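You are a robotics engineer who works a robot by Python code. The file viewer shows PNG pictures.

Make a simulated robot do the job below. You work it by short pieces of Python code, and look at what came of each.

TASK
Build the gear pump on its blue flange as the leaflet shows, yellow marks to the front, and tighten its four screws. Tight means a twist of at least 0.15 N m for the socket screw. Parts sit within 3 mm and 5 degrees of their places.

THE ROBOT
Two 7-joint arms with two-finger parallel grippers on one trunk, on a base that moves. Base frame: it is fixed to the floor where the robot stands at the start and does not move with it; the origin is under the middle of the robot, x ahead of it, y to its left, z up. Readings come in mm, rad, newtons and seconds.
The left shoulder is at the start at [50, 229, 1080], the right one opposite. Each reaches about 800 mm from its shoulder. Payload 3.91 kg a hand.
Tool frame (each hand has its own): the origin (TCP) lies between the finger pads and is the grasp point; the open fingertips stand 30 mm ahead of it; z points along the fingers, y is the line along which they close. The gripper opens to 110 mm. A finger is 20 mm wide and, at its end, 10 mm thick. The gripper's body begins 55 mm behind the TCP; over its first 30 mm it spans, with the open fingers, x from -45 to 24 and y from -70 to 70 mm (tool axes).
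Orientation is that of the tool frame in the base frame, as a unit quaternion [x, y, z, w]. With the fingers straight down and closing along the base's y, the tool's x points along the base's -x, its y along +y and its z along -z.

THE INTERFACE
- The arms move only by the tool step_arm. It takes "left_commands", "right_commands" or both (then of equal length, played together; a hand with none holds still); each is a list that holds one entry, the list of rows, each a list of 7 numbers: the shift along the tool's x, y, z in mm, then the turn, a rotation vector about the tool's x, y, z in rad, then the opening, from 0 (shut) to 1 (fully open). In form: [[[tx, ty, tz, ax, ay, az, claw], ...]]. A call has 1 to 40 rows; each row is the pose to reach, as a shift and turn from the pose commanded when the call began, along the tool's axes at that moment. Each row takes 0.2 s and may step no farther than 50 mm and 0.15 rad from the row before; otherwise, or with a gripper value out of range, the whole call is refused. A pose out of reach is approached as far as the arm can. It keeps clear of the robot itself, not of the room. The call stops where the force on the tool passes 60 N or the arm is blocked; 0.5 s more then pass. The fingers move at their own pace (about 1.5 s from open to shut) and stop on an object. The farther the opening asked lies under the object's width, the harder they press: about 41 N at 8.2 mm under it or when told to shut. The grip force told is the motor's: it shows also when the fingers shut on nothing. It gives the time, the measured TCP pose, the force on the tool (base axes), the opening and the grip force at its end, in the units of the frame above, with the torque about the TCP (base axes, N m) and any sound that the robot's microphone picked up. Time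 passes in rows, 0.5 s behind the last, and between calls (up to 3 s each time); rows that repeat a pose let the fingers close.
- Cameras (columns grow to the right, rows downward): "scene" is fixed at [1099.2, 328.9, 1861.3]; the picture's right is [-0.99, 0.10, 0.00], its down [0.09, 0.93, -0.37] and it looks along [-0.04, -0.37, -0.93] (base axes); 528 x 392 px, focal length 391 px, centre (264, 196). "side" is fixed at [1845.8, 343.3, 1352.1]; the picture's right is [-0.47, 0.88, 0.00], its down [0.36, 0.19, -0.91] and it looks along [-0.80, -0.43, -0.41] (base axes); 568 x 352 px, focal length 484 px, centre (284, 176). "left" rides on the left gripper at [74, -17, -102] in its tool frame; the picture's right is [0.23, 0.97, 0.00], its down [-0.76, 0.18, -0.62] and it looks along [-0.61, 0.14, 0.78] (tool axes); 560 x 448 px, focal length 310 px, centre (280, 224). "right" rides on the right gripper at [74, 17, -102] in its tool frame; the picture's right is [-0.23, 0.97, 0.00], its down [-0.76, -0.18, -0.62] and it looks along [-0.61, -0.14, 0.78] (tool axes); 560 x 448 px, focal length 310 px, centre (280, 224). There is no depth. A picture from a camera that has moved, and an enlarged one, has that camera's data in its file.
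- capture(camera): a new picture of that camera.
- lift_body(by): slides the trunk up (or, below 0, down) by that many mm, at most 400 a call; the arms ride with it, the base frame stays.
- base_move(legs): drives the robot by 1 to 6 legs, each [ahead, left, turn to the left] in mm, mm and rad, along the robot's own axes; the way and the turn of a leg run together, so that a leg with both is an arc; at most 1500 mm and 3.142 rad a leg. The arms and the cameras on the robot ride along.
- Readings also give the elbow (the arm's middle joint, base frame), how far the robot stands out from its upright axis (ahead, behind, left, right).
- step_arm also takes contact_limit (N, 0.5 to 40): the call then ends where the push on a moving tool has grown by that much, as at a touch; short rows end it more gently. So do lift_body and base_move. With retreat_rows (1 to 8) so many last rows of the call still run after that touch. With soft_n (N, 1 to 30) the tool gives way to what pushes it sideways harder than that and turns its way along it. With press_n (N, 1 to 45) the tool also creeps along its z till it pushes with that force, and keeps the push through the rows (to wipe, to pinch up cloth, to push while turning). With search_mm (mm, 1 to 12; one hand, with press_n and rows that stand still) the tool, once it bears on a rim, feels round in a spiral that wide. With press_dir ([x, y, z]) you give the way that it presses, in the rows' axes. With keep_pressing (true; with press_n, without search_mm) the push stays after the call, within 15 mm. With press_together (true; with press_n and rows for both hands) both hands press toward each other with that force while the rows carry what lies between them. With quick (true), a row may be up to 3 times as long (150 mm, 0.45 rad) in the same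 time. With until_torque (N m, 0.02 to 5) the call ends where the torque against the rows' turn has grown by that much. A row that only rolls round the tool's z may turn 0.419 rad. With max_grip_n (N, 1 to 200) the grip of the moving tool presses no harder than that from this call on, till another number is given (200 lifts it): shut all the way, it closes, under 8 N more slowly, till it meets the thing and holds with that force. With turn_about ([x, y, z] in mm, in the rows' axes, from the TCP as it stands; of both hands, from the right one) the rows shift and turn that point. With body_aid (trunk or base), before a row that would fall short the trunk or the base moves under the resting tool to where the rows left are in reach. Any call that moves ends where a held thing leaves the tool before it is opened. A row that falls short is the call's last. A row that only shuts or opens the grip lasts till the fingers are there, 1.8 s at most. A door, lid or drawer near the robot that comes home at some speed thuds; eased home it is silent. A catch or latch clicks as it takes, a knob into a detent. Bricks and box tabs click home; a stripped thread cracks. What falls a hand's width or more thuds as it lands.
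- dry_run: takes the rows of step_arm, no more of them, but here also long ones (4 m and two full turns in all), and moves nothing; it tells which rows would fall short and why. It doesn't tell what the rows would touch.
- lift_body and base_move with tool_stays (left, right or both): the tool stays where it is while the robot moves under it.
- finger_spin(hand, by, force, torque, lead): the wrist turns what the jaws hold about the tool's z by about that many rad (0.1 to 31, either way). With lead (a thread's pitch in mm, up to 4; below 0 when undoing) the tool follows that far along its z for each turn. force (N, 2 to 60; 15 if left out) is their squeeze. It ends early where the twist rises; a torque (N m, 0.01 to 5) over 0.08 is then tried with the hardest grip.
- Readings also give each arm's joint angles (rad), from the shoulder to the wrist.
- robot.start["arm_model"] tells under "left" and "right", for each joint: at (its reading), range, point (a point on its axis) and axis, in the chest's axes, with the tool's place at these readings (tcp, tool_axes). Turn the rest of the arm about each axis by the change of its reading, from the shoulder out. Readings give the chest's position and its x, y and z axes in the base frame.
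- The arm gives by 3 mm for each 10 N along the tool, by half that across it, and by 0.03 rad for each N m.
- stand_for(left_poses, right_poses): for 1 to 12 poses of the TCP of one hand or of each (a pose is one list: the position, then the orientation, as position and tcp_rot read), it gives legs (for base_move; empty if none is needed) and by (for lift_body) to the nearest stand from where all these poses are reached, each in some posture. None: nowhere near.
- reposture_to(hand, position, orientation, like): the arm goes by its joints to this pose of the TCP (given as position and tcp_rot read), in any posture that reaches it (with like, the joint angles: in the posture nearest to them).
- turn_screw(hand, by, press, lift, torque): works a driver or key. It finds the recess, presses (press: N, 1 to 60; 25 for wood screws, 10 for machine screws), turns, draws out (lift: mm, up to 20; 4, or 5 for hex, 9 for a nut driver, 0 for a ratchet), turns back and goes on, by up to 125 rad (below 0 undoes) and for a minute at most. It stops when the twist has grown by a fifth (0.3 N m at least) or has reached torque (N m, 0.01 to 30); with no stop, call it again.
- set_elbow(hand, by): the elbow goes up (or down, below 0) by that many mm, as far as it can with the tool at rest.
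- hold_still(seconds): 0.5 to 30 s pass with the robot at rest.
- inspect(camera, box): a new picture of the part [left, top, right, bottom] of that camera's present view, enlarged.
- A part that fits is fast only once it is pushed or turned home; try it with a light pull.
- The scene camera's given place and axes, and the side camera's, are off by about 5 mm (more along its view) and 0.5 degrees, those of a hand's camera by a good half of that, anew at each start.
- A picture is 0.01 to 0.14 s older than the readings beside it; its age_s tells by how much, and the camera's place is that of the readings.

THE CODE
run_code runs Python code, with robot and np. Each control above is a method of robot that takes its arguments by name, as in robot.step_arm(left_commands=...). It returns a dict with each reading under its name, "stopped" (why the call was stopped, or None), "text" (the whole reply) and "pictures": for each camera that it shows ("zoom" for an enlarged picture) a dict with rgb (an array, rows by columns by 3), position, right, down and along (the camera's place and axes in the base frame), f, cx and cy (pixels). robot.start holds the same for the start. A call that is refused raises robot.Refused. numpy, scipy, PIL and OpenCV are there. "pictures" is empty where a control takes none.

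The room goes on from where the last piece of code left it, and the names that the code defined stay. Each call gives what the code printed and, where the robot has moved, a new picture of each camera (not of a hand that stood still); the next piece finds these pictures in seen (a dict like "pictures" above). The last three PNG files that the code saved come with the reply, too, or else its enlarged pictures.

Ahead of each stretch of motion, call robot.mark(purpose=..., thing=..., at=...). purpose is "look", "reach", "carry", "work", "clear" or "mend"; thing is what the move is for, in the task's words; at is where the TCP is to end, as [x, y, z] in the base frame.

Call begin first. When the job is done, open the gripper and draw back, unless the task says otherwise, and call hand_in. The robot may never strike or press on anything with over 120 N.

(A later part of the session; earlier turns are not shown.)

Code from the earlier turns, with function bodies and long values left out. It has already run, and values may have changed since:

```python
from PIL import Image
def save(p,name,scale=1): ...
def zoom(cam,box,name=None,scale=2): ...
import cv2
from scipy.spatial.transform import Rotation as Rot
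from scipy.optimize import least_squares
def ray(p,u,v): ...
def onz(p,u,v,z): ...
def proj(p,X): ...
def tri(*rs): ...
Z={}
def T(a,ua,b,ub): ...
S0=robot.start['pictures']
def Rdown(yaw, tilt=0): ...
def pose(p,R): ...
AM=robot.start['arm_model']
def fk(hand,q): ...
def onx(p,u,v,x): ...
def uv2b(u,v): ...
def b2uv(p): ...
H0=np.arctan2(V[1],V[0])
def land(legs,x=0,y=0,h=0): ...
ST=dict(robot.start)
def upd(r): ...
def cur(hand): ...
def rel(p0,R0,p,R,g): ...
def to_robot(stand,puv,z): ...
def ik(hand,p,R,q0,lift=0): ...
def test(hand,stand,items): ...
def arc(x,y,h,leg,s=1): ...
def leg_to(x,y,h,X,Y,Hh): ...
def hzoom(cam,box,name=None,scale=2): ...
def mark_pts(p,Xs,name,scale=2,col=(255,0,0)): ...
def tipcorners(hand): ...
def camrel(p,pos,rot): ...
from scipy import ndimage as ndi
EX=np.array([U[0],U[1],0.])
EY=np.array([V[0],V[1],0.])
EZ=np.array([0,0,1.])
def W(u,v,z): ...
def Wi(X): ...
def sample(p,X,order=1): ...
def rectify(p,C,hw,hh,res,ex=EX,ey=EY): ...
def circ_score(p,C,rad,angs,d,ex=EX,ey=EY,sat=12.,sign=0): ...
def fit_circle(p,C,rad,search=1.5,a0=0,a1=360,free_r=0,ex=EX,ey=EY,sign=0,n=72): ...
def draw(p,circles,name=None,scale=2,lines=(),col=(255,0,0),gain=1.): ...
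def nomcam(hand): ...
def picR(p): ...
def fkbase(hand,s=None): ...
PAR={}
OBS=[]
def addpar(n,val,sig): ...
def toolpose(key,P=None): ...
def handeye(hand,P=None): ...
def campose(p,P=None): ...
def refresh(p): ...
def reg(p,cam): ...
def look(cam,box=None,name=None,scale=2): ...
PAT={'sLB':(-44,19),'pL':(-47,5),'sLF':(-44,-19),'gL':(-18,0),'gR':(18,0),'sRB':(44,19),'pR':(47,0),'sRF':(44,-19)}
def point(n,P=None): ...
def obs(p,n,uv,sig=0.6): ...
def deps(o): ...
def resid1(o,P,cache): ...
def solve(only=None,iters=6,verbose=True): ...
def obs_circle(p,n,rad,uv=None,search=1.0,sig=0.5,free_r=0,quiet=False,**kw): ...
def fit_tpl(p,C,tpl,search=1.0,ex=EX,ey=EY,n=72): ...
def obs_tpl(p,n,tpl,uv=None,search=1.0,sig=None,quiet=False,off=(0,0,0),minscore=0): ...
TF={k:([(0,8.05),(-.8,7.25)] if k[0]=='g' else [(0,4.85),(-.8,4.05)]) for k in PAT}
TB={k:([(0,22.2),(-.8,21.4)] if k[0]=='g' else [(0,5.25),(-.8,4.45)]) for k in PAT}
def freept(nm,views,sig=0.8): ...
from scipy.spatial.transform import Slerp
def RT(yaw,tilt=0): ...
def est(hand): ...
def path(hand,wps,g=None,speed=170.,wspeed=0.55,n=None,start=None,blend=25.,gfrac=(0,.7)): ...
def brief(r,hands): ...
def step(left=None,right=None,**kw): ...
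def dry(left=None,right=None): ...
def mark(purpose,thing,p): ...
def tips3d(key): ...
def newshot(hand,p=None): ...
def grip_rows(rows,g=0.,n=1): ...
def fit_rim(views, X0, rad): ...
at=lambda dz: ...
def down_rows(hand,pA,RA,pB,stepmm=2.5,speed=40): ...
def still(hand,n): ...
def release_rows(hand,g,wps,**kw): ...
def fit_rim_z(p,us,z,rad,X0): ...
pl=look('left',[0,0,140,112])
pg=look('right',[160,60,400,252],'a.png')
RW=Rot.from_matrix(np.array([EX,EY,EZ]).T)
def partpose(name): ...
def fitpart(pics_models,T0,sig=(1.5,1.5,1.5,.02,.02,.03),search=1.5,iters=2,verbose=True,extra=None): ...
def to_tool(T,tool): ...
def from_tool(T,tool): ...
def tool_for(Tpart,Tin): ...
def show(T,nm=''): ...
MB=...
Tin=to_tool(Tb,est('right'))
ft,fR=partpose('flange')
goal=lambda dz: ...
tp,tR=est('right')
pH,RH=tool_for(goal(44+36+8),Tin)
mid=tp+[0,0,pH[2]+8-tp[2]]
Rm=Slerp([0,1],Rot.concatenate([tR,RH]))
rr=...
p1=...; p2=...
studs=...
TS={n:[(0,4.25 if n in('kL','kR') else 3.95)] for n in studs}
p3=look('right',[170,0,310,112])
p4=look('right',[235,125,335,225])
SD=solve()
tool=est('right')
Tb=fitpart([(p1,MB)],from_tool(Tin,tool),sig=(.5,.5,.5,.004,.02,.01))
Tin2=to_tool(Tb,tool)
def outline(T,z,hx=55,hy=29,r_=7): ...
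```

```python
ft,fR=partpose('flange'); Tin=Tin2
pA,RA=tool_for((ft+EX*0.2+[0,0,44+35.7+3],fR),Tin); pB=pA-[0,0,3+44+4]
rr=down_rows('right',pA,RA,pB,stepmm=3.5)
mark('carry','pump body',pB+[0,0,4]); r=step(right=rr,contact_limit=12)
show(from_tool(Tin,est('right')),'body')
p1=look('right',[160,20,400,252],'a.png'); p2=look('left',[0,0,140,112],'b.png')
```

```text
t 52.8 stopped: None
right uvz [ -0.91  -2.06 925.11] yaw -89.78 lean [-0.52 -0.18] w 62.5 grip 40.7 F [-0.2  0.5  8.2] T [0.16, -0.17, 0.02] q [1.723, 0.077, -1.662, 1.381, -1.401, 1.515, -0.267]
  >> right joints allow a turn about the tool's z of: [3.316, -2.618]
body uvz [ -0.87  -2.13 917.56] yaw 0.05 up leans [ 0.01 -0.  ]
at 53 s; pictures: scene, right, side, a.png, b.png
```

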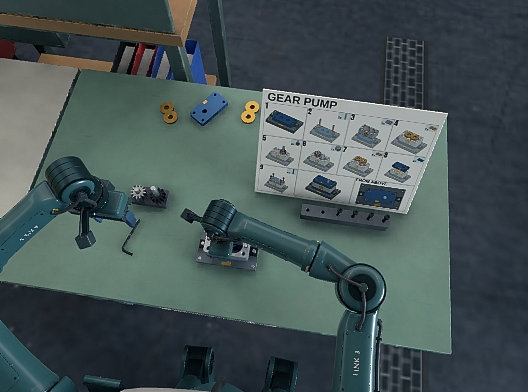

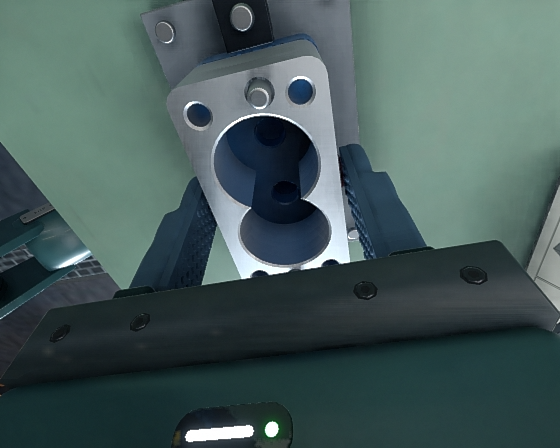

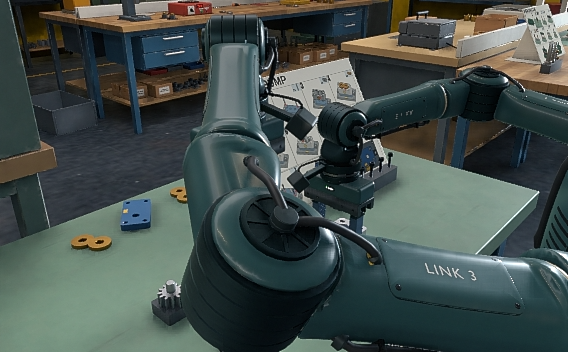

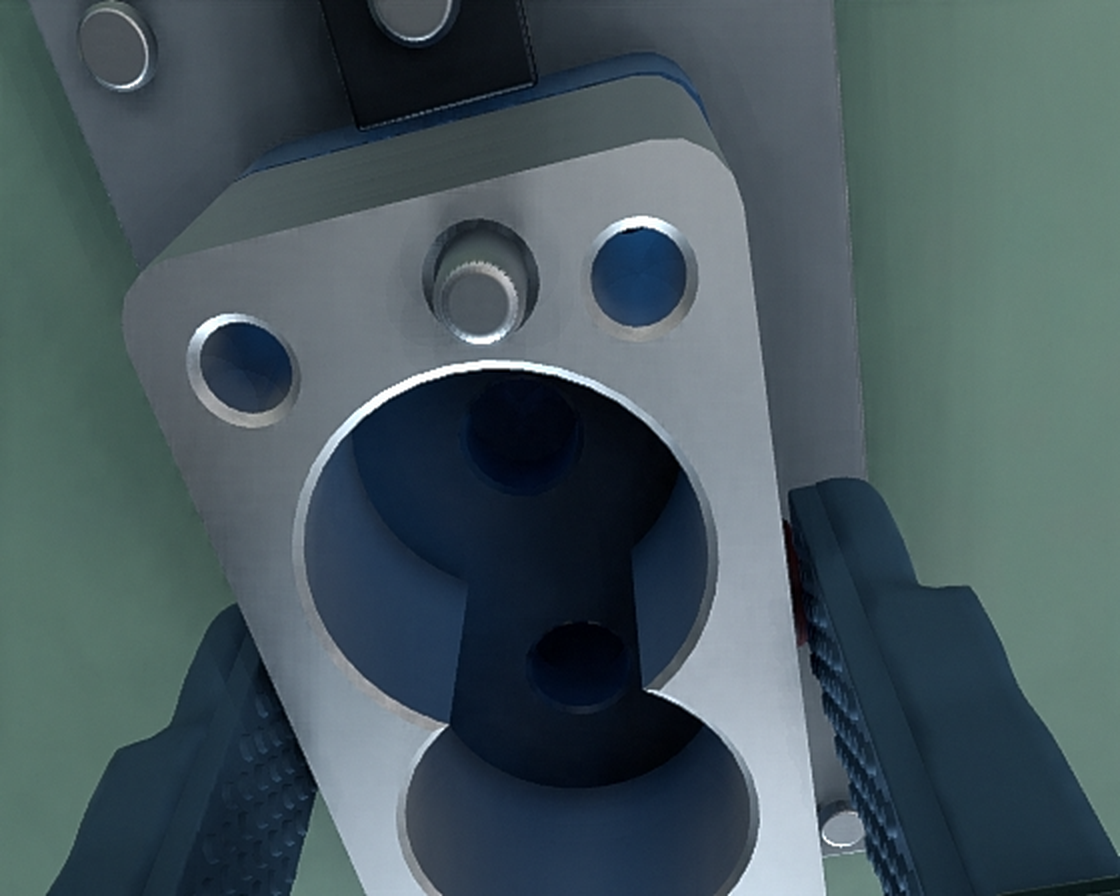

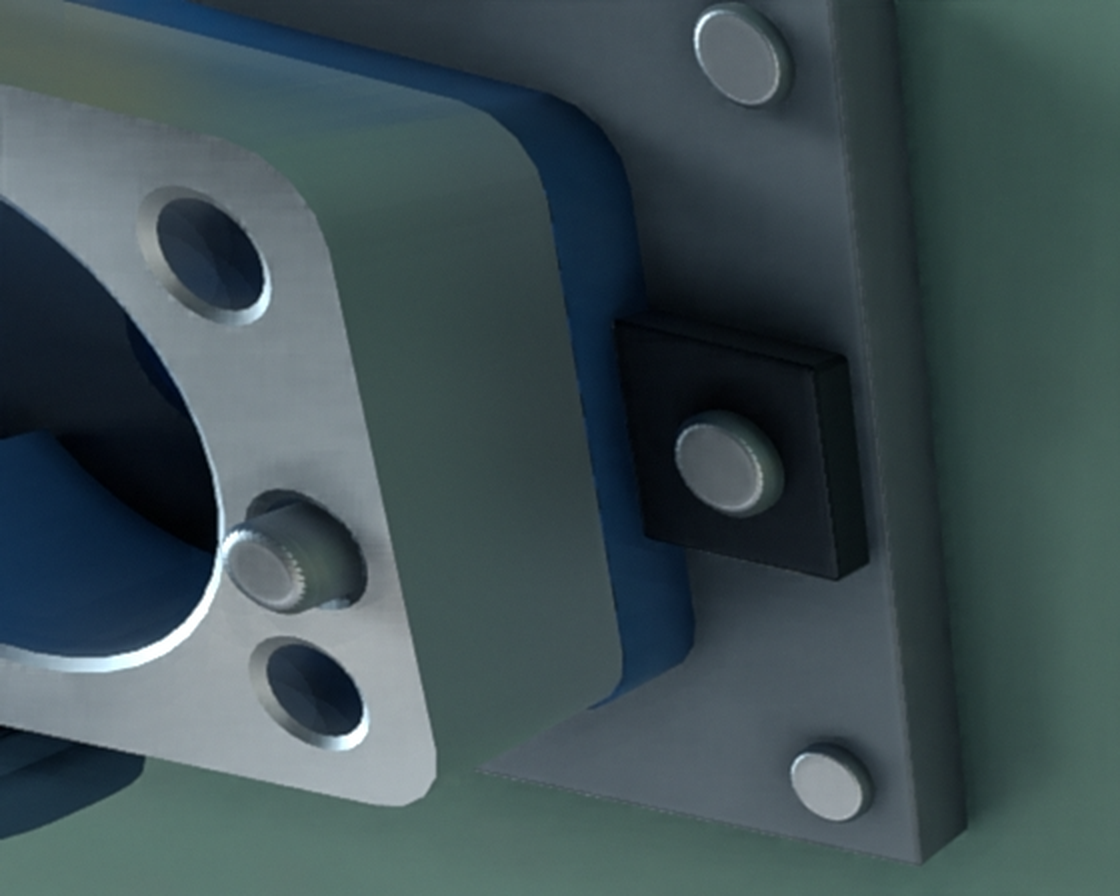

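```python
s0=reg(S0['scene'],'scene')
for u in [(451,353),(0,281),(79,69),(447,118)]: print(u,Wi(onz(s0,*u,851)))
pe=look('scene',[150,300,330,392],'a.png')
def robot_T():
    x,y,h=ST['robot x, y, heading']; c=ST['chest position']; return np.array([c[0],c[1],0]),Rot.from_euler('z',h)
def test(hand,stand,items,q0=None):
    p0,R0=est(hand); t,Rr=robot_T()
    for nm,puv,z,yaw,tilt in items:
        p=to_robot(stand,puv,z); R=Rdown(np.radians(yaw-stand[2]))*Rot.from_euler('y',np.radians(tilt))
        q,e=ik(hand,p,R,np.array(q0 if q0 is not None else AM[hand]['at']))
        pts=fk(hand,q)[2]
        print(nm,p.round(0),'ik',q.round(2),round(e,1),'dist',np.linalg.norm(pts[5]-pts[1]).round(0),'elbow',pts[3].round(0))
q0=[1.6,1.4,-1.6,1.5,-1.55,1.6,0.3]
B1=(25,-358,-45);B2=(-143,-360,-45)
test('left',B1,[('ready',(-110,170),1030,170,0),('bushB',(-17,424),884,170,0),('bushBhi',(-17,424),950,170,0),('back',(-110,200),990,150,0)],q0)
test('left',B2,[('fl',(0,0),948,90,0),('flhi',(0,0),1000,90,0),('drv',(-215,108),940,135,0),('drvhi',(-215,108),1000,135,0),('idl',(-267,108),922,180,0),('idlhi',(-267,108),990,180,0),('bushA',(-260,385),884,212,0),('cover',(-142,417),886,146,0),('coverhi',(-142,417),950,146,0)],q0)
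```

```text
(451, 353) [ 570.966 -168.21   851.   ]
(0, 281) [-565.527 -172.55   851.   ]
(79, 69) [-584.101  501.989  851.   ]
(447, 118) [571.904 497.453 851.   ]
ready [ 278.  469. 1030.] ik [ 1.53  1.74 -1.05  2.02 -1.34  2.    0.94] 0.0 dist 359.0 elbow [ 15. 537.  11.]
bushB [523. 583. 884.] ik [ 1.57  0.96 -1.6   0.65 -1.55  1.55  0.3 ] 0.0 dist 591.0 elbow [244. 472.  -1.]
bushBhi [523. 583. 950.] ik [ 1.71  0.94 -1.6   0.61 -1.59  1.68  0.28] 0.0 dist 594.0 elbow [248. 467.  27.]
back [299. 490. 990.] ik [ 1.75  1.73 -1.39  1.95 -1.46  1.91  0.5 ] 0.0 dist 374.0 elbow [ 20. 538.  -2.]
fl [356. 153. 948.] ik [ 1.71  0.82 -1.52  2.17 -1.4   1.64  0.57] 0.0 dist 320.0 elbow [274. 442.  33.]
flhi [ 356.  153. 1000.] ik [ 1.83  0.8  -1.47  2.12 -1.27  1.72  0.56] 0.0 dist 333.0 elbow [272. 438.  60.]
drv [280. 382. 940.] ik [ 1.69  1.7  -1.49  2.32 -1.44  1.73  0.63] 0.0 dist 281.0 elbow [ 29. 539.  -1.]
drvhi [ 280.  382. 1000.] ik [ 1.8   1.64 -1.37  2.26 -1.3   1.91  0.66] 0.0 dist 297.0 elbow [ 47. 540.   4.]
idl [243. 419. 922.] ik [ 1.64  1.91 -1.5   2.35 -1.49  1.69  1.23] 0.0 dist 273.0 elbow [-34. 528.  -5.]
idlhi [243. 419. 990.] ik [ 1.73  1.84 -1.31  2.29 -1.32  1.91  1.27] 0.0 dist 289.0 elbow [-14. 533.  -5.]
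bushA [444. 610. 884.] ik [ 1.58  1.28 -1.61  1.05 -1.55  1.55  1.11] 0.0 dist 548.0 elbow [157. 521.   0.]
cover [550. 549. 886.] ik [ 1.57  0.87 -1.6   0.61 -1.55  1.56 -0.07] 0.0 dist 594.0 elbow [265. 453.  -0.]
coverhi [550. 549. 950.] ik [ 1.7   0.85 -1.6   0.57 -1.58  1.68 -0.09] 0.0 dist 597.0 elbow [269. 448.  28.]
at 53 s; pictures: a.png
```

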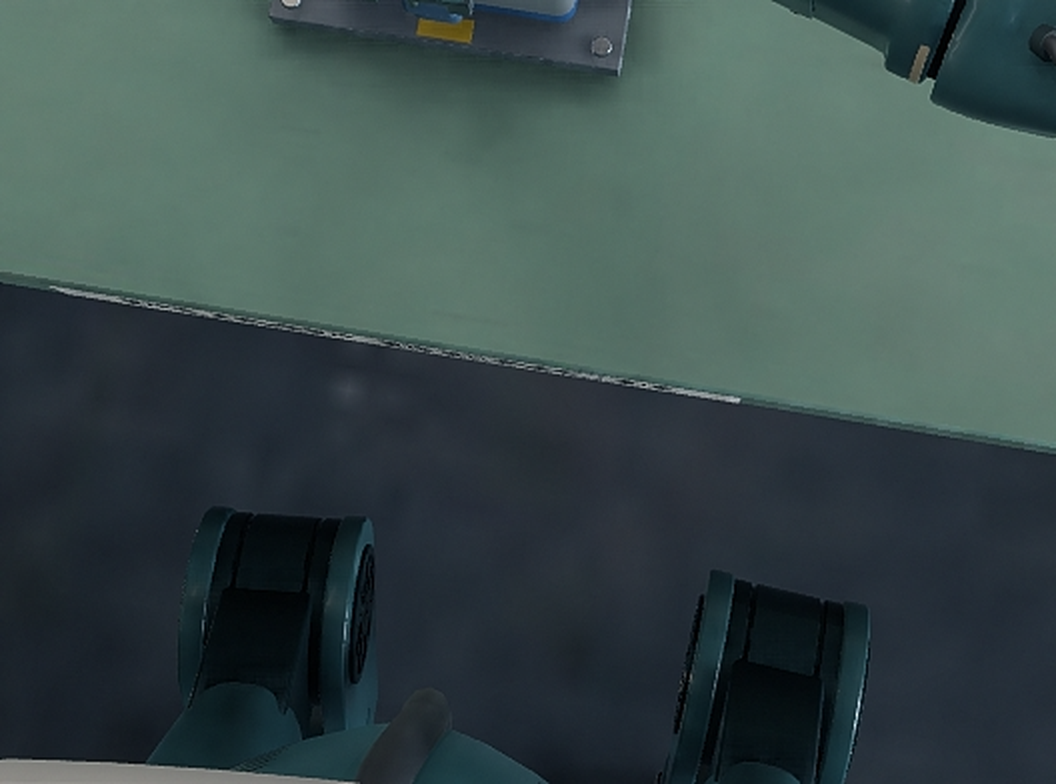

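```python
print(Wi(onz(pe,250,175,851)))
B1=(5,-364,-50)
t,Rr=robot_T()
def RB(yaw): return Rr*Rdown(np.radians(yaw))
p0,R0=est('right'); tr=t+Rr.apply([380,-190,1030])
rr=release_rows('right',80/110,[(p0+[0,0,70],R0),(tr,R0)],speed=120,blend=25)
pl_=t+Rr.apply(to_robot(B1,(-125,150),1010)); p0l,R0l=est('left')
rl=path('left',[(p0l+(pl_-p0l)*.5,RB(65)),(pl_,RB(130))],g=62/110,wspeed=.66)
print(len(rr),len(rl),Wi(pl_))
if dry(rl,rr):
    mark('clear','pump body',tr); r=step(rl,rr)
    ps=look('scene',[190,210,270,275],'a.png')
```

```text
[  45.522 -168.982  851.   ]
17 20 [-424.075 -235.259 1010.   ]
dry: every row is in reach
t 57.9 stopped: None
left uvz [-423.06 -235.17 1008.13] yaw 130.97 lean [0.09 0.02] w 62.6 grip 0.2 F [-0.3  1.  -0.2] T [0.0, -0.02, 0.02] q [1.555, 1.951, -1.147, 2.145, -1.333, 1.908, -0.634]
right uvz [ 239.08  -74.81 1024.9 ] yaw -89.86 lean [-0.53 -0.29] w 79.3 grip 0.0 F [-0.   0.8 -0.7] T [-0.01, 0.02, 0.03] q [1.888, 0.873, -1.504, 2.014, -1.241, 1.752, -0.379]
  >> left joints allow a turn about the tool's z of: [2.269, -3.665]
  >> right joints allow a turn about the tool's z of: [3.491, -2.618]
at 58 s; pictures: scene, right, left, side, a.png
```

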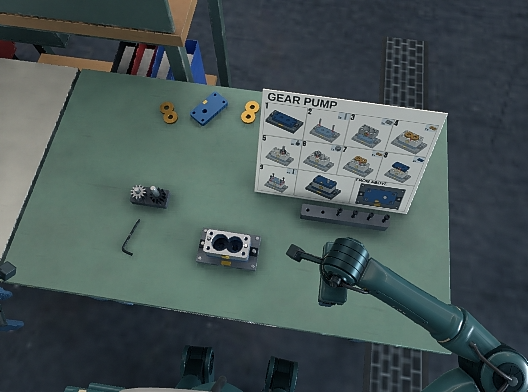

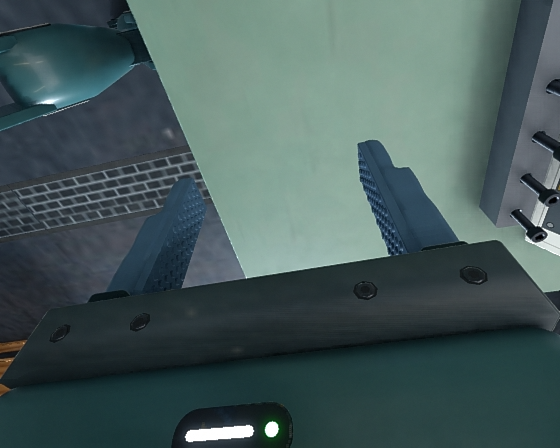

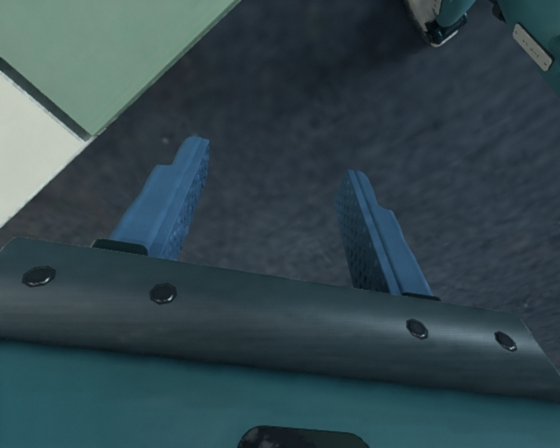

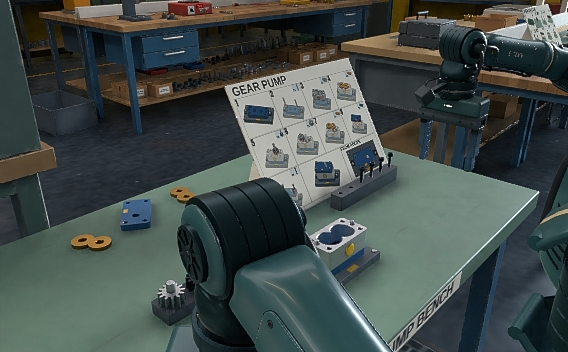

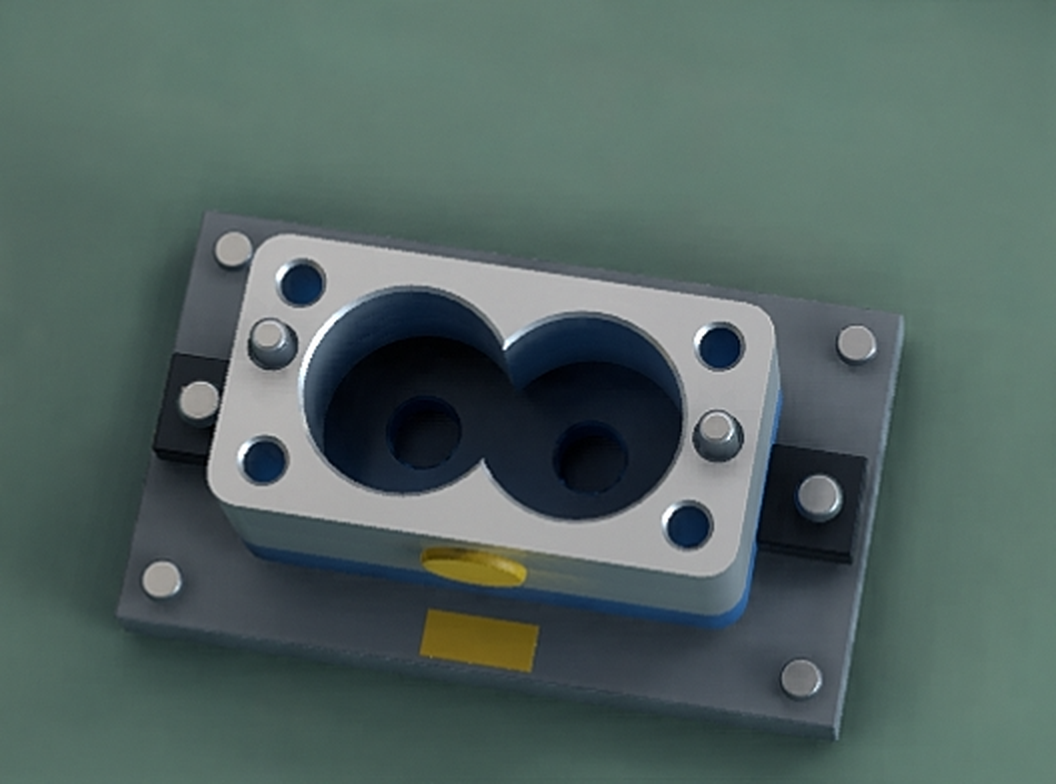

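```python
pd=look('side',[295,205,395,285],'a.png')
addpar('pump',[-1.2,-1.9,916.8,0],[3,3,3,.05])
for nm in('sLB','sLF','sRB','sRF','gL','gR'):
    obs_tpl(ps,('part','pump',PAT[nm]),TB[nm],search=1.5,quiet=1); obs_tpl(pd,('part','pump',PAT[nm]),TB[nm][:1],search=1.5,quiet=1)
SD=solve(); print(PAR['pump'],PAR['flange'])
pb=Z['sd_back']; ps2=Z['sc_back']
for n in('bA1','bA2','bB1','bB2'):
    X=point(('free',n)); print(n,Wi(X),[round(fit_circle(ps2,X,r_,.6,free_r=.6)[1],2) for r_ in(20.8,7.7)])
cs=[]
for n in('bA1','bA2','bB1','bB2'):
    X=point(('free',n)); cs+=[(X,20.9),(X-[0,0,8],20.9)]
draw(pb,cs,'b.png')
pz=look('side',[460,60,568,352],'c.png')
```

```text
n 177 rms 0.89 worst [('side', ('pump', (-44, 19)), np.float64(9.1)), ('scene', ('scr1',), np.float64(3.1)), ('scene', ('scr2',), np.float64(2.7)), ('right', ('flange', (-47, 5)), np.float64(2.0))]
[ -1.083  -2.28  917.439   0.001] [ -1.385  -1.87  880.914   0.001]
bA1 [-269.703  399.646  857.702] [np.float64(20.95), np.float64(7.44)]
bA2 [-250.42   369.101  857.755] [np.float64(21.0), np.float64(7.48)]
bB1 [-14.083 441.395 857.891] [np.float64(21.02), np.float64(7.96)]
bB2 [-20.305 406.259 857.771] [np.float64(21.04), np.float64(7.98)]
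at 58 s; pictures: a.png, b.png, c.png
```

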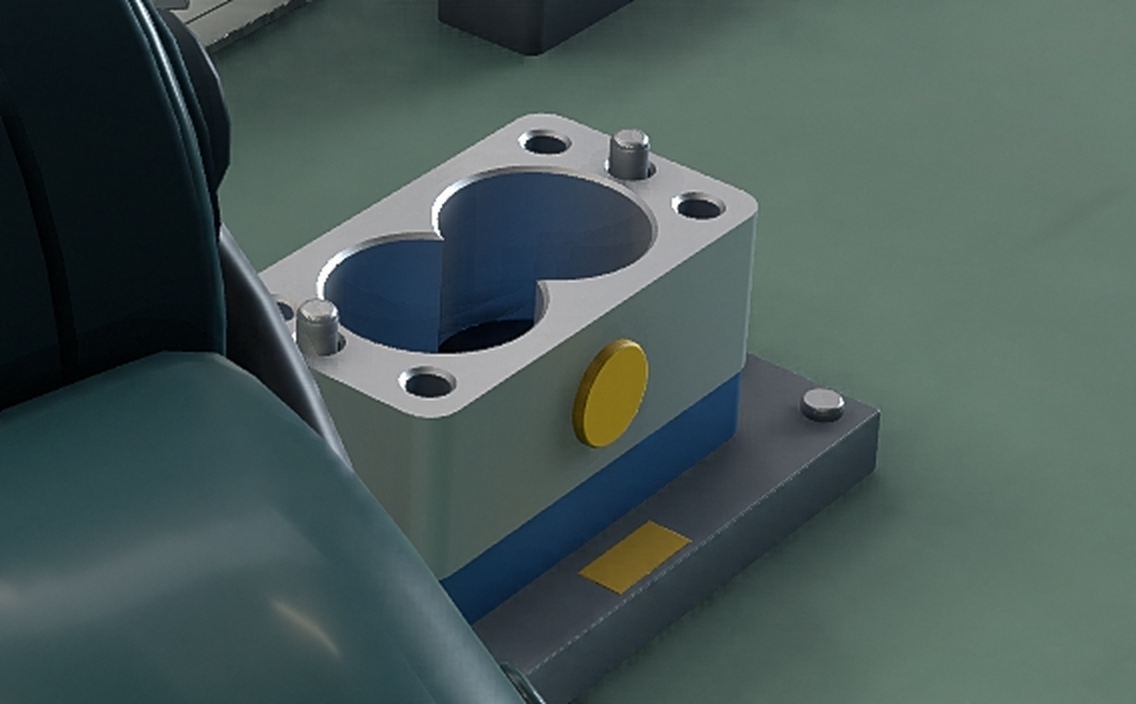

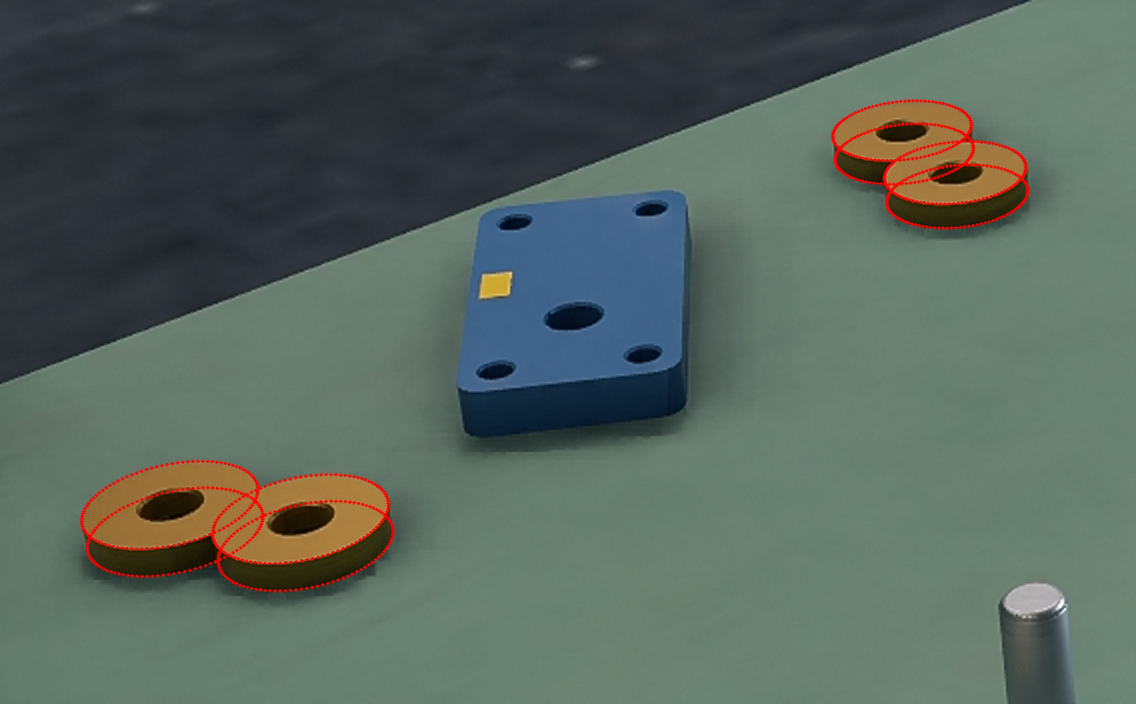

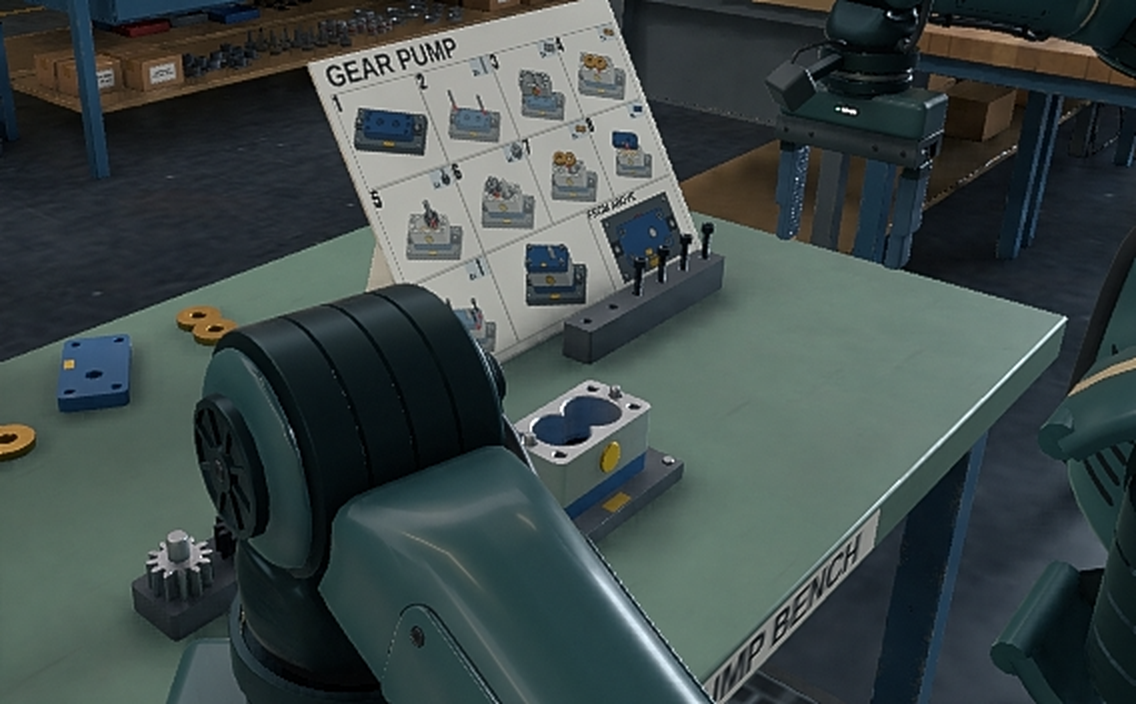

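```python
OBS[:]=[o for o in OBS if not(o[0] is pd and o[1][2]==PAT['sLB'])]
solve()
def stand_now():
    c=ST['chest position']; ax=ST['chest axes'][0]; h=np.arctan2(ax[1],ax[0]); return c[0],c[1],h
def goto_stand(st):
    x,y,h=stand_now(); leg=leg_to(x,y,h,*uv2b(st[0],st[1]),H0+np.radians(st[2]))
    print('leg',leg,[b2uv(arc(x,y,h,leg,s)[:2]).round(0) for s in(.25,.5,.75,1)])
    r=upd(robot.base_move(legs=[leg])); x,y,h=stand_now(); brief(r,['left','right']); print('stand',b2uv([x,y]),np.degrees(h-H0)); return r
B1=(5,-366,-50)
mark('reach','first bush plate',W(-125,150,1010)); r=goto_stand(B1)
```

```text
n 176 rms 0.57 worst [('scene', ('scr1',), np.float64(3.1)), ('scene', ('scr2',), np.float64(2.6)), ('right', ('flange', (-47, 5)), np.float64(2.0)), ('right', (('right', 15.5), -1, 1), np.float64(1.8))]
leg [65.17650386848646, 88.77406408510942, -0.8868706826307946] [array([  36., -441.]), array([  20., -418.]), array([  10., -393.]), array([   5., -366.])]
t 60.5 stopped: None
left uvz [-141.15  144.02 1009.16] yaw 81.49 lean [0.01 0.05] w 62.6 grip 0.0 F [-0.   0.1 -0.4] T [0.02, 0.02, -0.04] q [1.555, 1.951, -1.145, 2.147, -1.332, 1.909, -0.634]
right uvz [ 411.76 -253.68 1026.54] yaw -139.22 lean [-0.64  0.24] w 79.3 grip 0.0 F [-0.7 -0.7  0.3] T [0.0, -0.04, 0.0] q [1.888, 0.873, -1.504, 2.014, -1.239, 1.752, -0.379]
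stand [   1.695 -365.208] -48.58391695583791
at 61 s; pictures: scene, right, left, side
```

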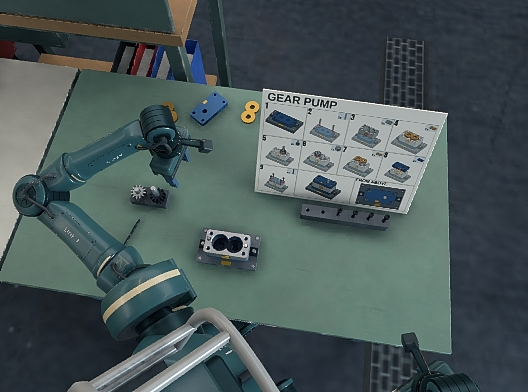

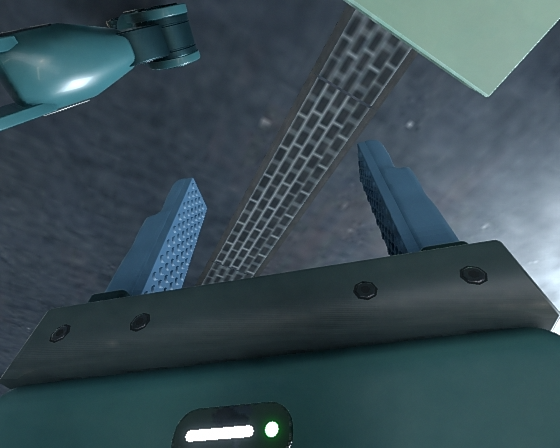

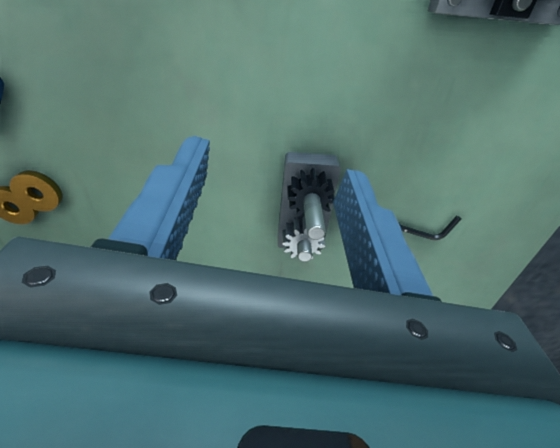

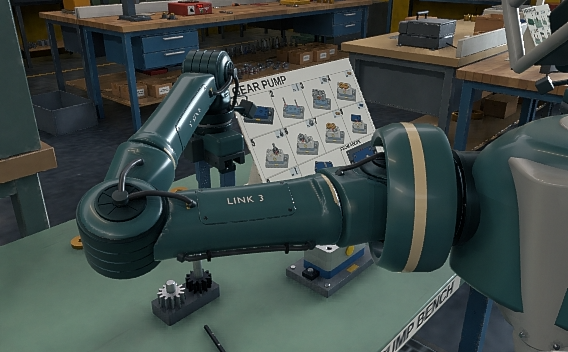

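```python
pa=look('left',[260,150,360,270]); pb=look('left',[0,150,100,240])
for nm in('idl','drv'): obs_tpl(pa,('free',nm),[(0,5.6)],search=3)
TP=[(0,8.0),(-.8,7.2)]
def mkbush(name,a,b):
    A,B=PAR[a],PAR[b]; d=A-B; addpar(name,[*(A+B)/2,np.arctan2(d[1],d[0])],[5,5,5,.1])
    OBS[:]=[o for o in OBS if o[1][1] not in(a,b)]
    for s in(1,-1):
        tpl=[(0,21.,-140,140) if s>0 else (0,21.,40,320)]
        for p in(Z['sc_back'],Z['sd_back']): obs_lobe(p,name,s,1.)
def obs_lobe(p,name,s,search=2.,quiet=False):
    n=('part',name,(18*s,0)); X=point(n); t,R=partpose(name)
    tpl=[(0,21.,-140,140) if s>0 else (0,21.,40,320),(0,8.0)]
    C,sc=fit_tpl(p,X,tpl,search,R.apply([1,0,0]),R.apply([0,1,0]))
    obs(p,n,proj(p,C),max(.4,.06*p['f']/np.linalg.norm(C-p['position'])))
    if not quiet: print(p['cam'],n[1:],(Wi(C)-Wi(X))[:2],round(sc,2))
mkbush('bushA','bA1','bA2'); mkbush('bushB','bB1','bB2')
obs_lobe(pb,'bushA',-1,3.)
SD=solve()
for n in('bushA','bushB','cam_left',pa['shot']): print(n,PAR[n],SD[n])
u,v,z,a=PAR['bushB']; yb=np.degrees(a)+90; tgt=W(u,v,z+62)
rl=path('left',[(W(-135,330,985),RT(yb-25)),(W(-85,415,955),RT(yb)),(tgt+[0,0,10],RT(yb)),(tgt,RT(yb))],g=58/110,speed=130,blend=45)
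if dry(left=rl):
    mark('reach','first bush plate',tgt); r=step(left=rl)
    p1=look('left',[190,70,370,214],'a.png')
```

```text
left ('idl',) [0.199 0.43 ] 1.45
left ('drv',) [-0.324  0.278] 1.39
scene ('bushA', (18, 0)) [ 0.028 -0.338] 1.58
side ('bushA', (18, 0)) [-0.102 -0.04 ] 1.78
scene ('bushA', (-18, 0)) [ 0.042 -0.278] 2.05
side ('bushA', (-18, 0)) [-0.047 -0.053] 2.06
scene ('bushB', (18, 0)) [ 0.326 -0.35 ] 2.6
side ('bushB', (18, 0)) [-0.062 -0.278] 1.62
scene ('bushB', (-18, 0)) [ 0.308 -0.309] 2.78
side ('bushB', (-18, 0)) [-0.091 -0.133] 1.94
left ('bushA', (-18, 0)) [0.55  0.915] 1.31
n 179 rms 0.59 worst [('scene', ('scr1',), np.float64(3.1)), ('scene', ('scr2',), np.float64(2.7)), ('right', (('right', 15.5), -1, 1), np.float64(2.0)), ('right', ('flange', (-47, 5)), np.float64(2.0))]
bushA [-259.885  384.858  857.699    2.137] [0.438 0.579 0.684 0.008]
bushB [-16.703 424.317 857.624   1.393] [0.427 0.614 0.729 0.007]
cam_left [-1.923  1.87   1.677 -0.004 -0.001 -0.001] [0.312 0.239 0.381 0.001 0.002 0.001]
('left', 60.5) [ 0.099  0.264 -0.276  0.    -0.001  0.   ] [0.402 0.349 0.437 0.001 0.001 0.001]
dry: every row is in reach
t 64.9 stopped: None
left uvz [-16.16 424.93 919.56] yaw 169.71 lean [ 0.12 -0.19] w 58.5 grip 0.1 F [ 0.3 -0.4  0. ] T [-0.03, 0.04, 0.0] q [1.435, 0.946, -1.042, 0.592, -1.963, 1.733, 0.262]
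  >> left joints allow a turn about the tool's z of: [3.142, -2.793]
at 65 s; pictures: scene, left, side, a.png
```

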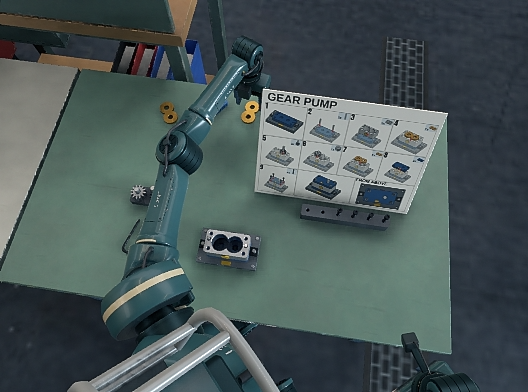

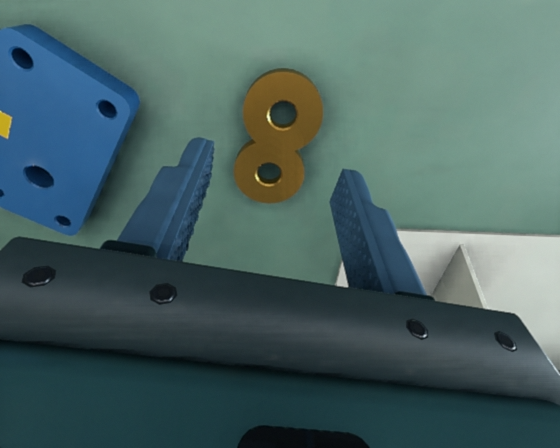

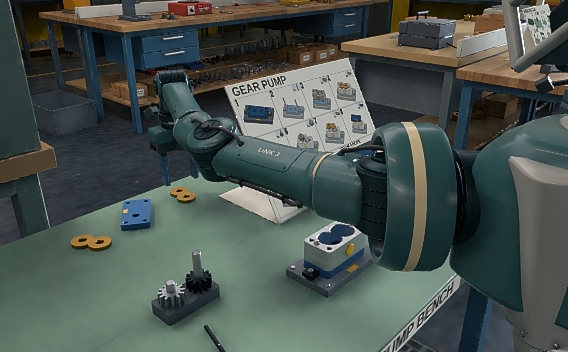

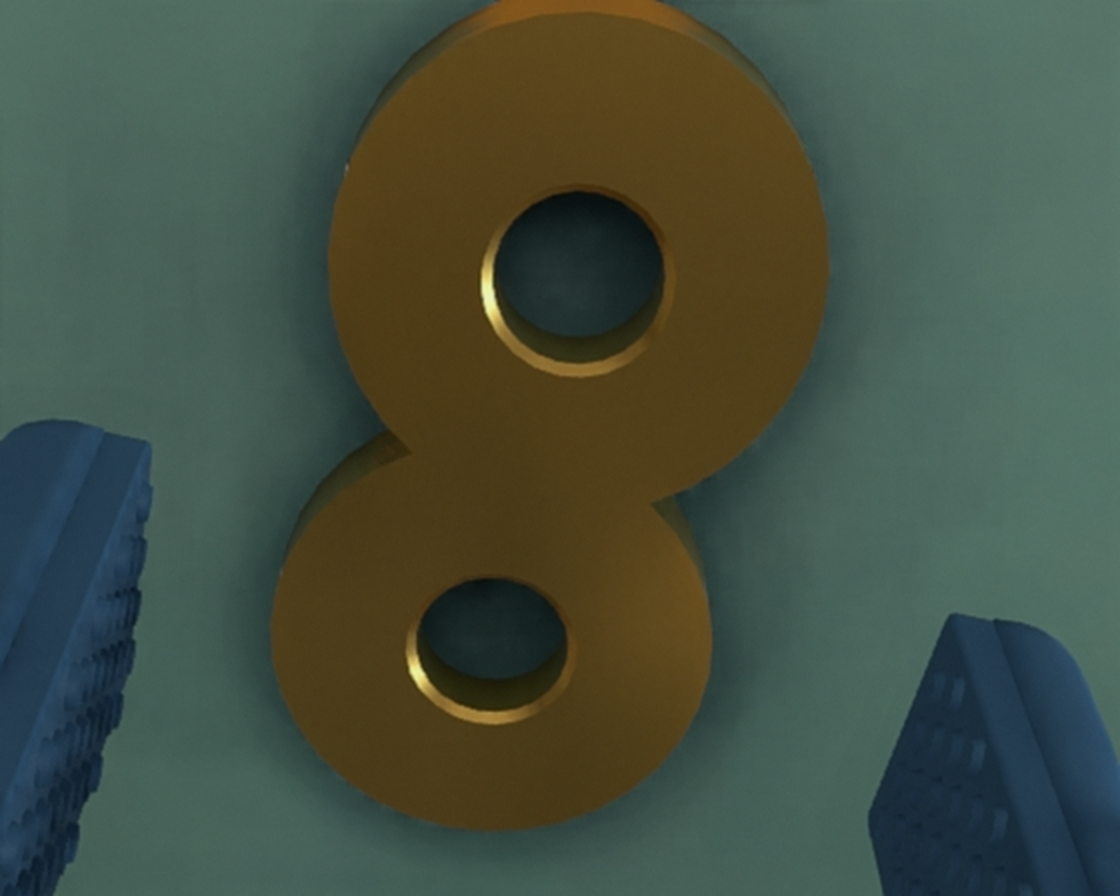

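```python
k=p1['shot']
obs(p1,('tip',k,1,-1),np.array((152,441))/2,1.2);obs(p1,('tip',k,1,1),np.array((951,613))/2,1.2);obs(p1,('tip',k,-1,1),np.array((868,818))/2,1.5)
obs_lobe(p1,'bushB',1);obs_lobe(p1,'bushB',-1)
# cover as a rigid part
cc=np.mean([PAR[n] for n in('cRF','cRB','cLF','cLB')],0); d=PAR['cRF']+PAR['cRB']-PAR['cLF']-PAR['cLB']
addpar('cover',[*cc,np.arctan2(d[1],d[0])],[5,5,5,.1]); OBS[:]=[o for o in OBS if o[1][1] not in('cRF','cRB','cLF','cLB','cG')]
pc=look('left',[0,20,170,240],'b.png')
for n in('sLF','sLB','sRF','sRB','gR'):
    C,rr_,s=fit_circle(pc,point(('part','cover',PAT[n])),8.3 if n=='gR' else 5.2,2,free_r=.8); print(n,rr_,s)
```

```text
left ('bushB', (18, 0)) [ 0.393 -0.882] 1.08
left ('bushB', (-18, 0)) [ 0.439 -1.199] 1.07
sLF 4.297376359282023 2.016709327697754
sLB 4.302136461581581 1.875425100326538
sRF -0.00045116405473340844 1.6409307718276978
sRB 4.232873909590836 1.777904748916626
gR 7.235869252402551 1.78007173538208
at 65 s; pictures: b.png
```

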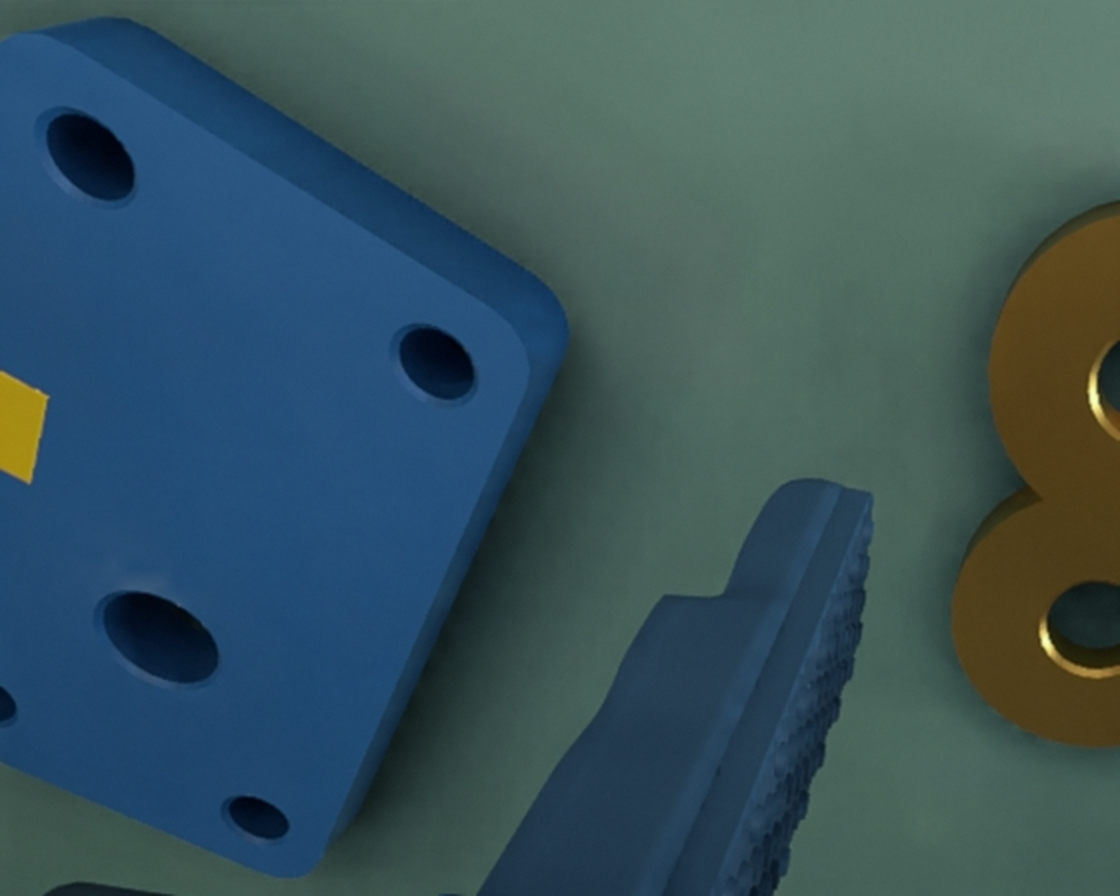

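```python
TC={k:([(0,8.05),(-.8,7.25)] if k[0]=='g' else [(0,5.15),(-.8,4.35)]) for k in PAT}
for n in('sLF','sLB','sRB','gR'): obs_tpl(pc,('part','cover',PAT[n]),TC[n],search=2)
for n,(a,b) in zip(['sRF','sRB','sLF','sLB','gR'],[((386,415),(496,370)),((463,480),(643,354)),((570,257),(514,221)),((648,319),(651,207)),((480,399),(574,316))]):
    obs_tpl(Z['sc_back'],('part','cover',PAT[n]),TC[n],np.array(a)/2,search=.7,quiet=1); obs_tpl(Z['sd_back'],('part','cover',PAT[n]),TC[n][:1],np.array(b)/2,search=.7,quiet=1)
SD=solve()
for n in('bushB','cover','cam_left','pad',k): print(n,PAR[n],SD[n])
def arcpts(c,r_,a0,a1,z=0,ds=1.0):
    a=np.radians(np.linspace(a0,a1,max(6,int(np.radians(a1-a0)*r_/ds)),endpoint=False)); N=np.stack([np.cos(a),np.sin(a),0*a],1)
    return np.array([c[0],c[1],z])+r_*N,N
def linepts(A,B,ds=1.5):
    A,B=np.array(A,float),np.array(B,float); P=np.linspace(A,B,int(np.linalg.norm(B-A)/ds)); t=(B-A)/np.linalg.norm(B-A)
    return P,np.tile([t[1],-t[0],0],(len(P),1))
def edgefit(pms,T0,sig=(2,2,2,.01,.01,.03),wins=(1.2,.5,.35),free_r=False,name=None,minG=5):
    t0,R0=T0; ng=sum(len(m) for p,m in pms); x=np.zeros(6+(ng if free_r else 0))
    pose_=lambda x:(t0+x[:3],R0*Rot.from_rotvec(x[3:6]))
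    for w in wins:
        t,R=pose_(x); ob=[];gi=0
        for p,model in pms:
            for P,N in model:
                Pw=t+R.apply(P+N*(x[6+gi] if free_r else 0));Nw=R.apply(N); mm=np.linalg.norm(Pw.mean(0)-p['position'])/p['f']; d=max(.1,.7*mm)
                s=np.linspace(-w,w,41); X=Pw[:,None]+s[None,:,None]*Nw[:,None]
                a=sample(p,X+d*Nw[:,None]);b=sample(p,X-d*Nw[:,None]); g=np.linalg.norm(a-b,axis=-1)*((a.sum(-1)>0)&(b.sum(-1)>0))
                g=ndi.gaussian_filter1d(g,max(.5,.5*mm/(s[1]-s[0])),axis=1); j=g.argmax(1); ok=(g.max(1)>minG)&(j>0)&(j<40)
                uv=proj(p,X[np.arange(len(P)),j]); ob.append((p,P[ok],N[ok],uv[ok],gi)); gi+=1
        def f(x):
            t,R=pose_(x); out=[]
            for p,P,N,uv,gi in ob:
                if not len(P): continue
                P2=P+N*(x[6+gi] if free_r else 0); Pw=t+R.apply(P2); u0=proj(p,Pw); tg=proj(p,Pw+.1*R.apply(np.cross([0,0,1],N)))-u0; tg/=np.linalg.norm(tg,axis=1)[:,None]
                dd=uv-u0; out.append((dd[:,0]*tg[:,1]-dd[:,1]*tg[:,0])*np.linalg.norm(Pw-p['position'],axis=1)/p['f']/.1)
            return np.concatenate(out+[x[:6]/np.array(sig),x[6:]/.15])
        s=least_squares(f,x,loss='cauchy',f_scale=1.2); x=s.x
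    n=sum(len(o[1]) for o in ob)
    print('edgefit d',x[:3],np.degrees(x[3:6]),'dr',x[6:],'n',n,'of',sum(len(P) for p,m in pms for P,N in m),'med',np.median(np.abs(s.fun[:n])*.1).round(3),'sd',np.sqrt(np.diag(np.linalg.inv(s.jac.T@s.jac)))[:6]*[1,1,1,57,57,57])
    T_=pose_(x)
    if name:
        p,m=pms[0]; im=draw(p,[],gain=1.3)
        for P,N in m:
            for u in proj(p,T_[0]+T_[1].apply(P))*2-.5: cv2.circle(im,(int(u[0]*16),int(u[1]*16)),16,(255,0,0),-1,cv2.LINE_AA,4)
        Image.fromarray(im).save(name)
    return T_
MP=[arcpts((18,0),21,-143,143),arcpts((-18,0),21,37,323),arcpts((18,0),8,0,360),arcpts((-18,0),8,0,360)]
Tp=edgefit([(p1,MP)],partpose('bushB'),free_r=True,name='a.png'); show(Tp)
Tp=edgefit([(p1,MP)],partpose('bushB'),name='a.png'); show(Tp); print(Wi(est('left')[0]))
```

```text
left ('cover', (-44, -19)) [ 0.531 -0.732] 1.51
left ('cover', (-44, 19)) [ 0.502 -0.674] 1.41
left ('cover', (44, 19)) [ 0.646 -0.812] 1.32
left ('cover', (18, 0)) [ 0.618 -0.749] 1.4
n 188 rms 0.6 worst [('scene', ('scr1',), np.float64(3.2)), ('scene', ('scr2',), np.float64(2.8)), ('right', (('right', 15.5), -1, 1), np.float64(2.2)), ('right', ('flange', (-47, 5)), np.float64(2.0))]
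bushB [-16.586 423.943 858.081   1.395] [0.338 0.372 0.519 0.003]
cover [-141.446  416.487  863.991   -2.162] [0.342 0.381 0.516 0.001]
cam_left [-1.957  1.952  1.63  -0.003 -0.001 -0.001] [0.272 0.209 0.354 0.001 0.001 0.001]
pad [ 9.832 30.008  0.9  ] [0.066 0.149 0.109]
('left', 64.9) [ 0.176 -0.378 -0.153 -0.    -0.    -0.   ] [0.351 0.411 0.406 0.001 0.001 0.001]
edgefit d [-0.035 -0.088 -0.196] [-0.132  0.052 -0.029] dr [-0.059 -0.033 -0.805 -0.528] n 281 of 308 med 0.052 sd [0.031 0.139 0.334 0.13  0.17  0.037]
 uvz [-16.57 424.04 857.88] yaw 79.91 up leans [-0.12  0.07]
edgefit d [-0.002  0.039 -0.319] [-0.015 -0.049 -0.016] dr [] n 272 of 308 med 0.046 sd [0.013 0.033 0.089 0.125 0.089 0.036]
 uvz [-16.57 423.91 857.76] yaw 79.92 up leans [-0.02 -0.05]
[-16.267 425.231 919.494]
at 65 s; pictures: a.png
```

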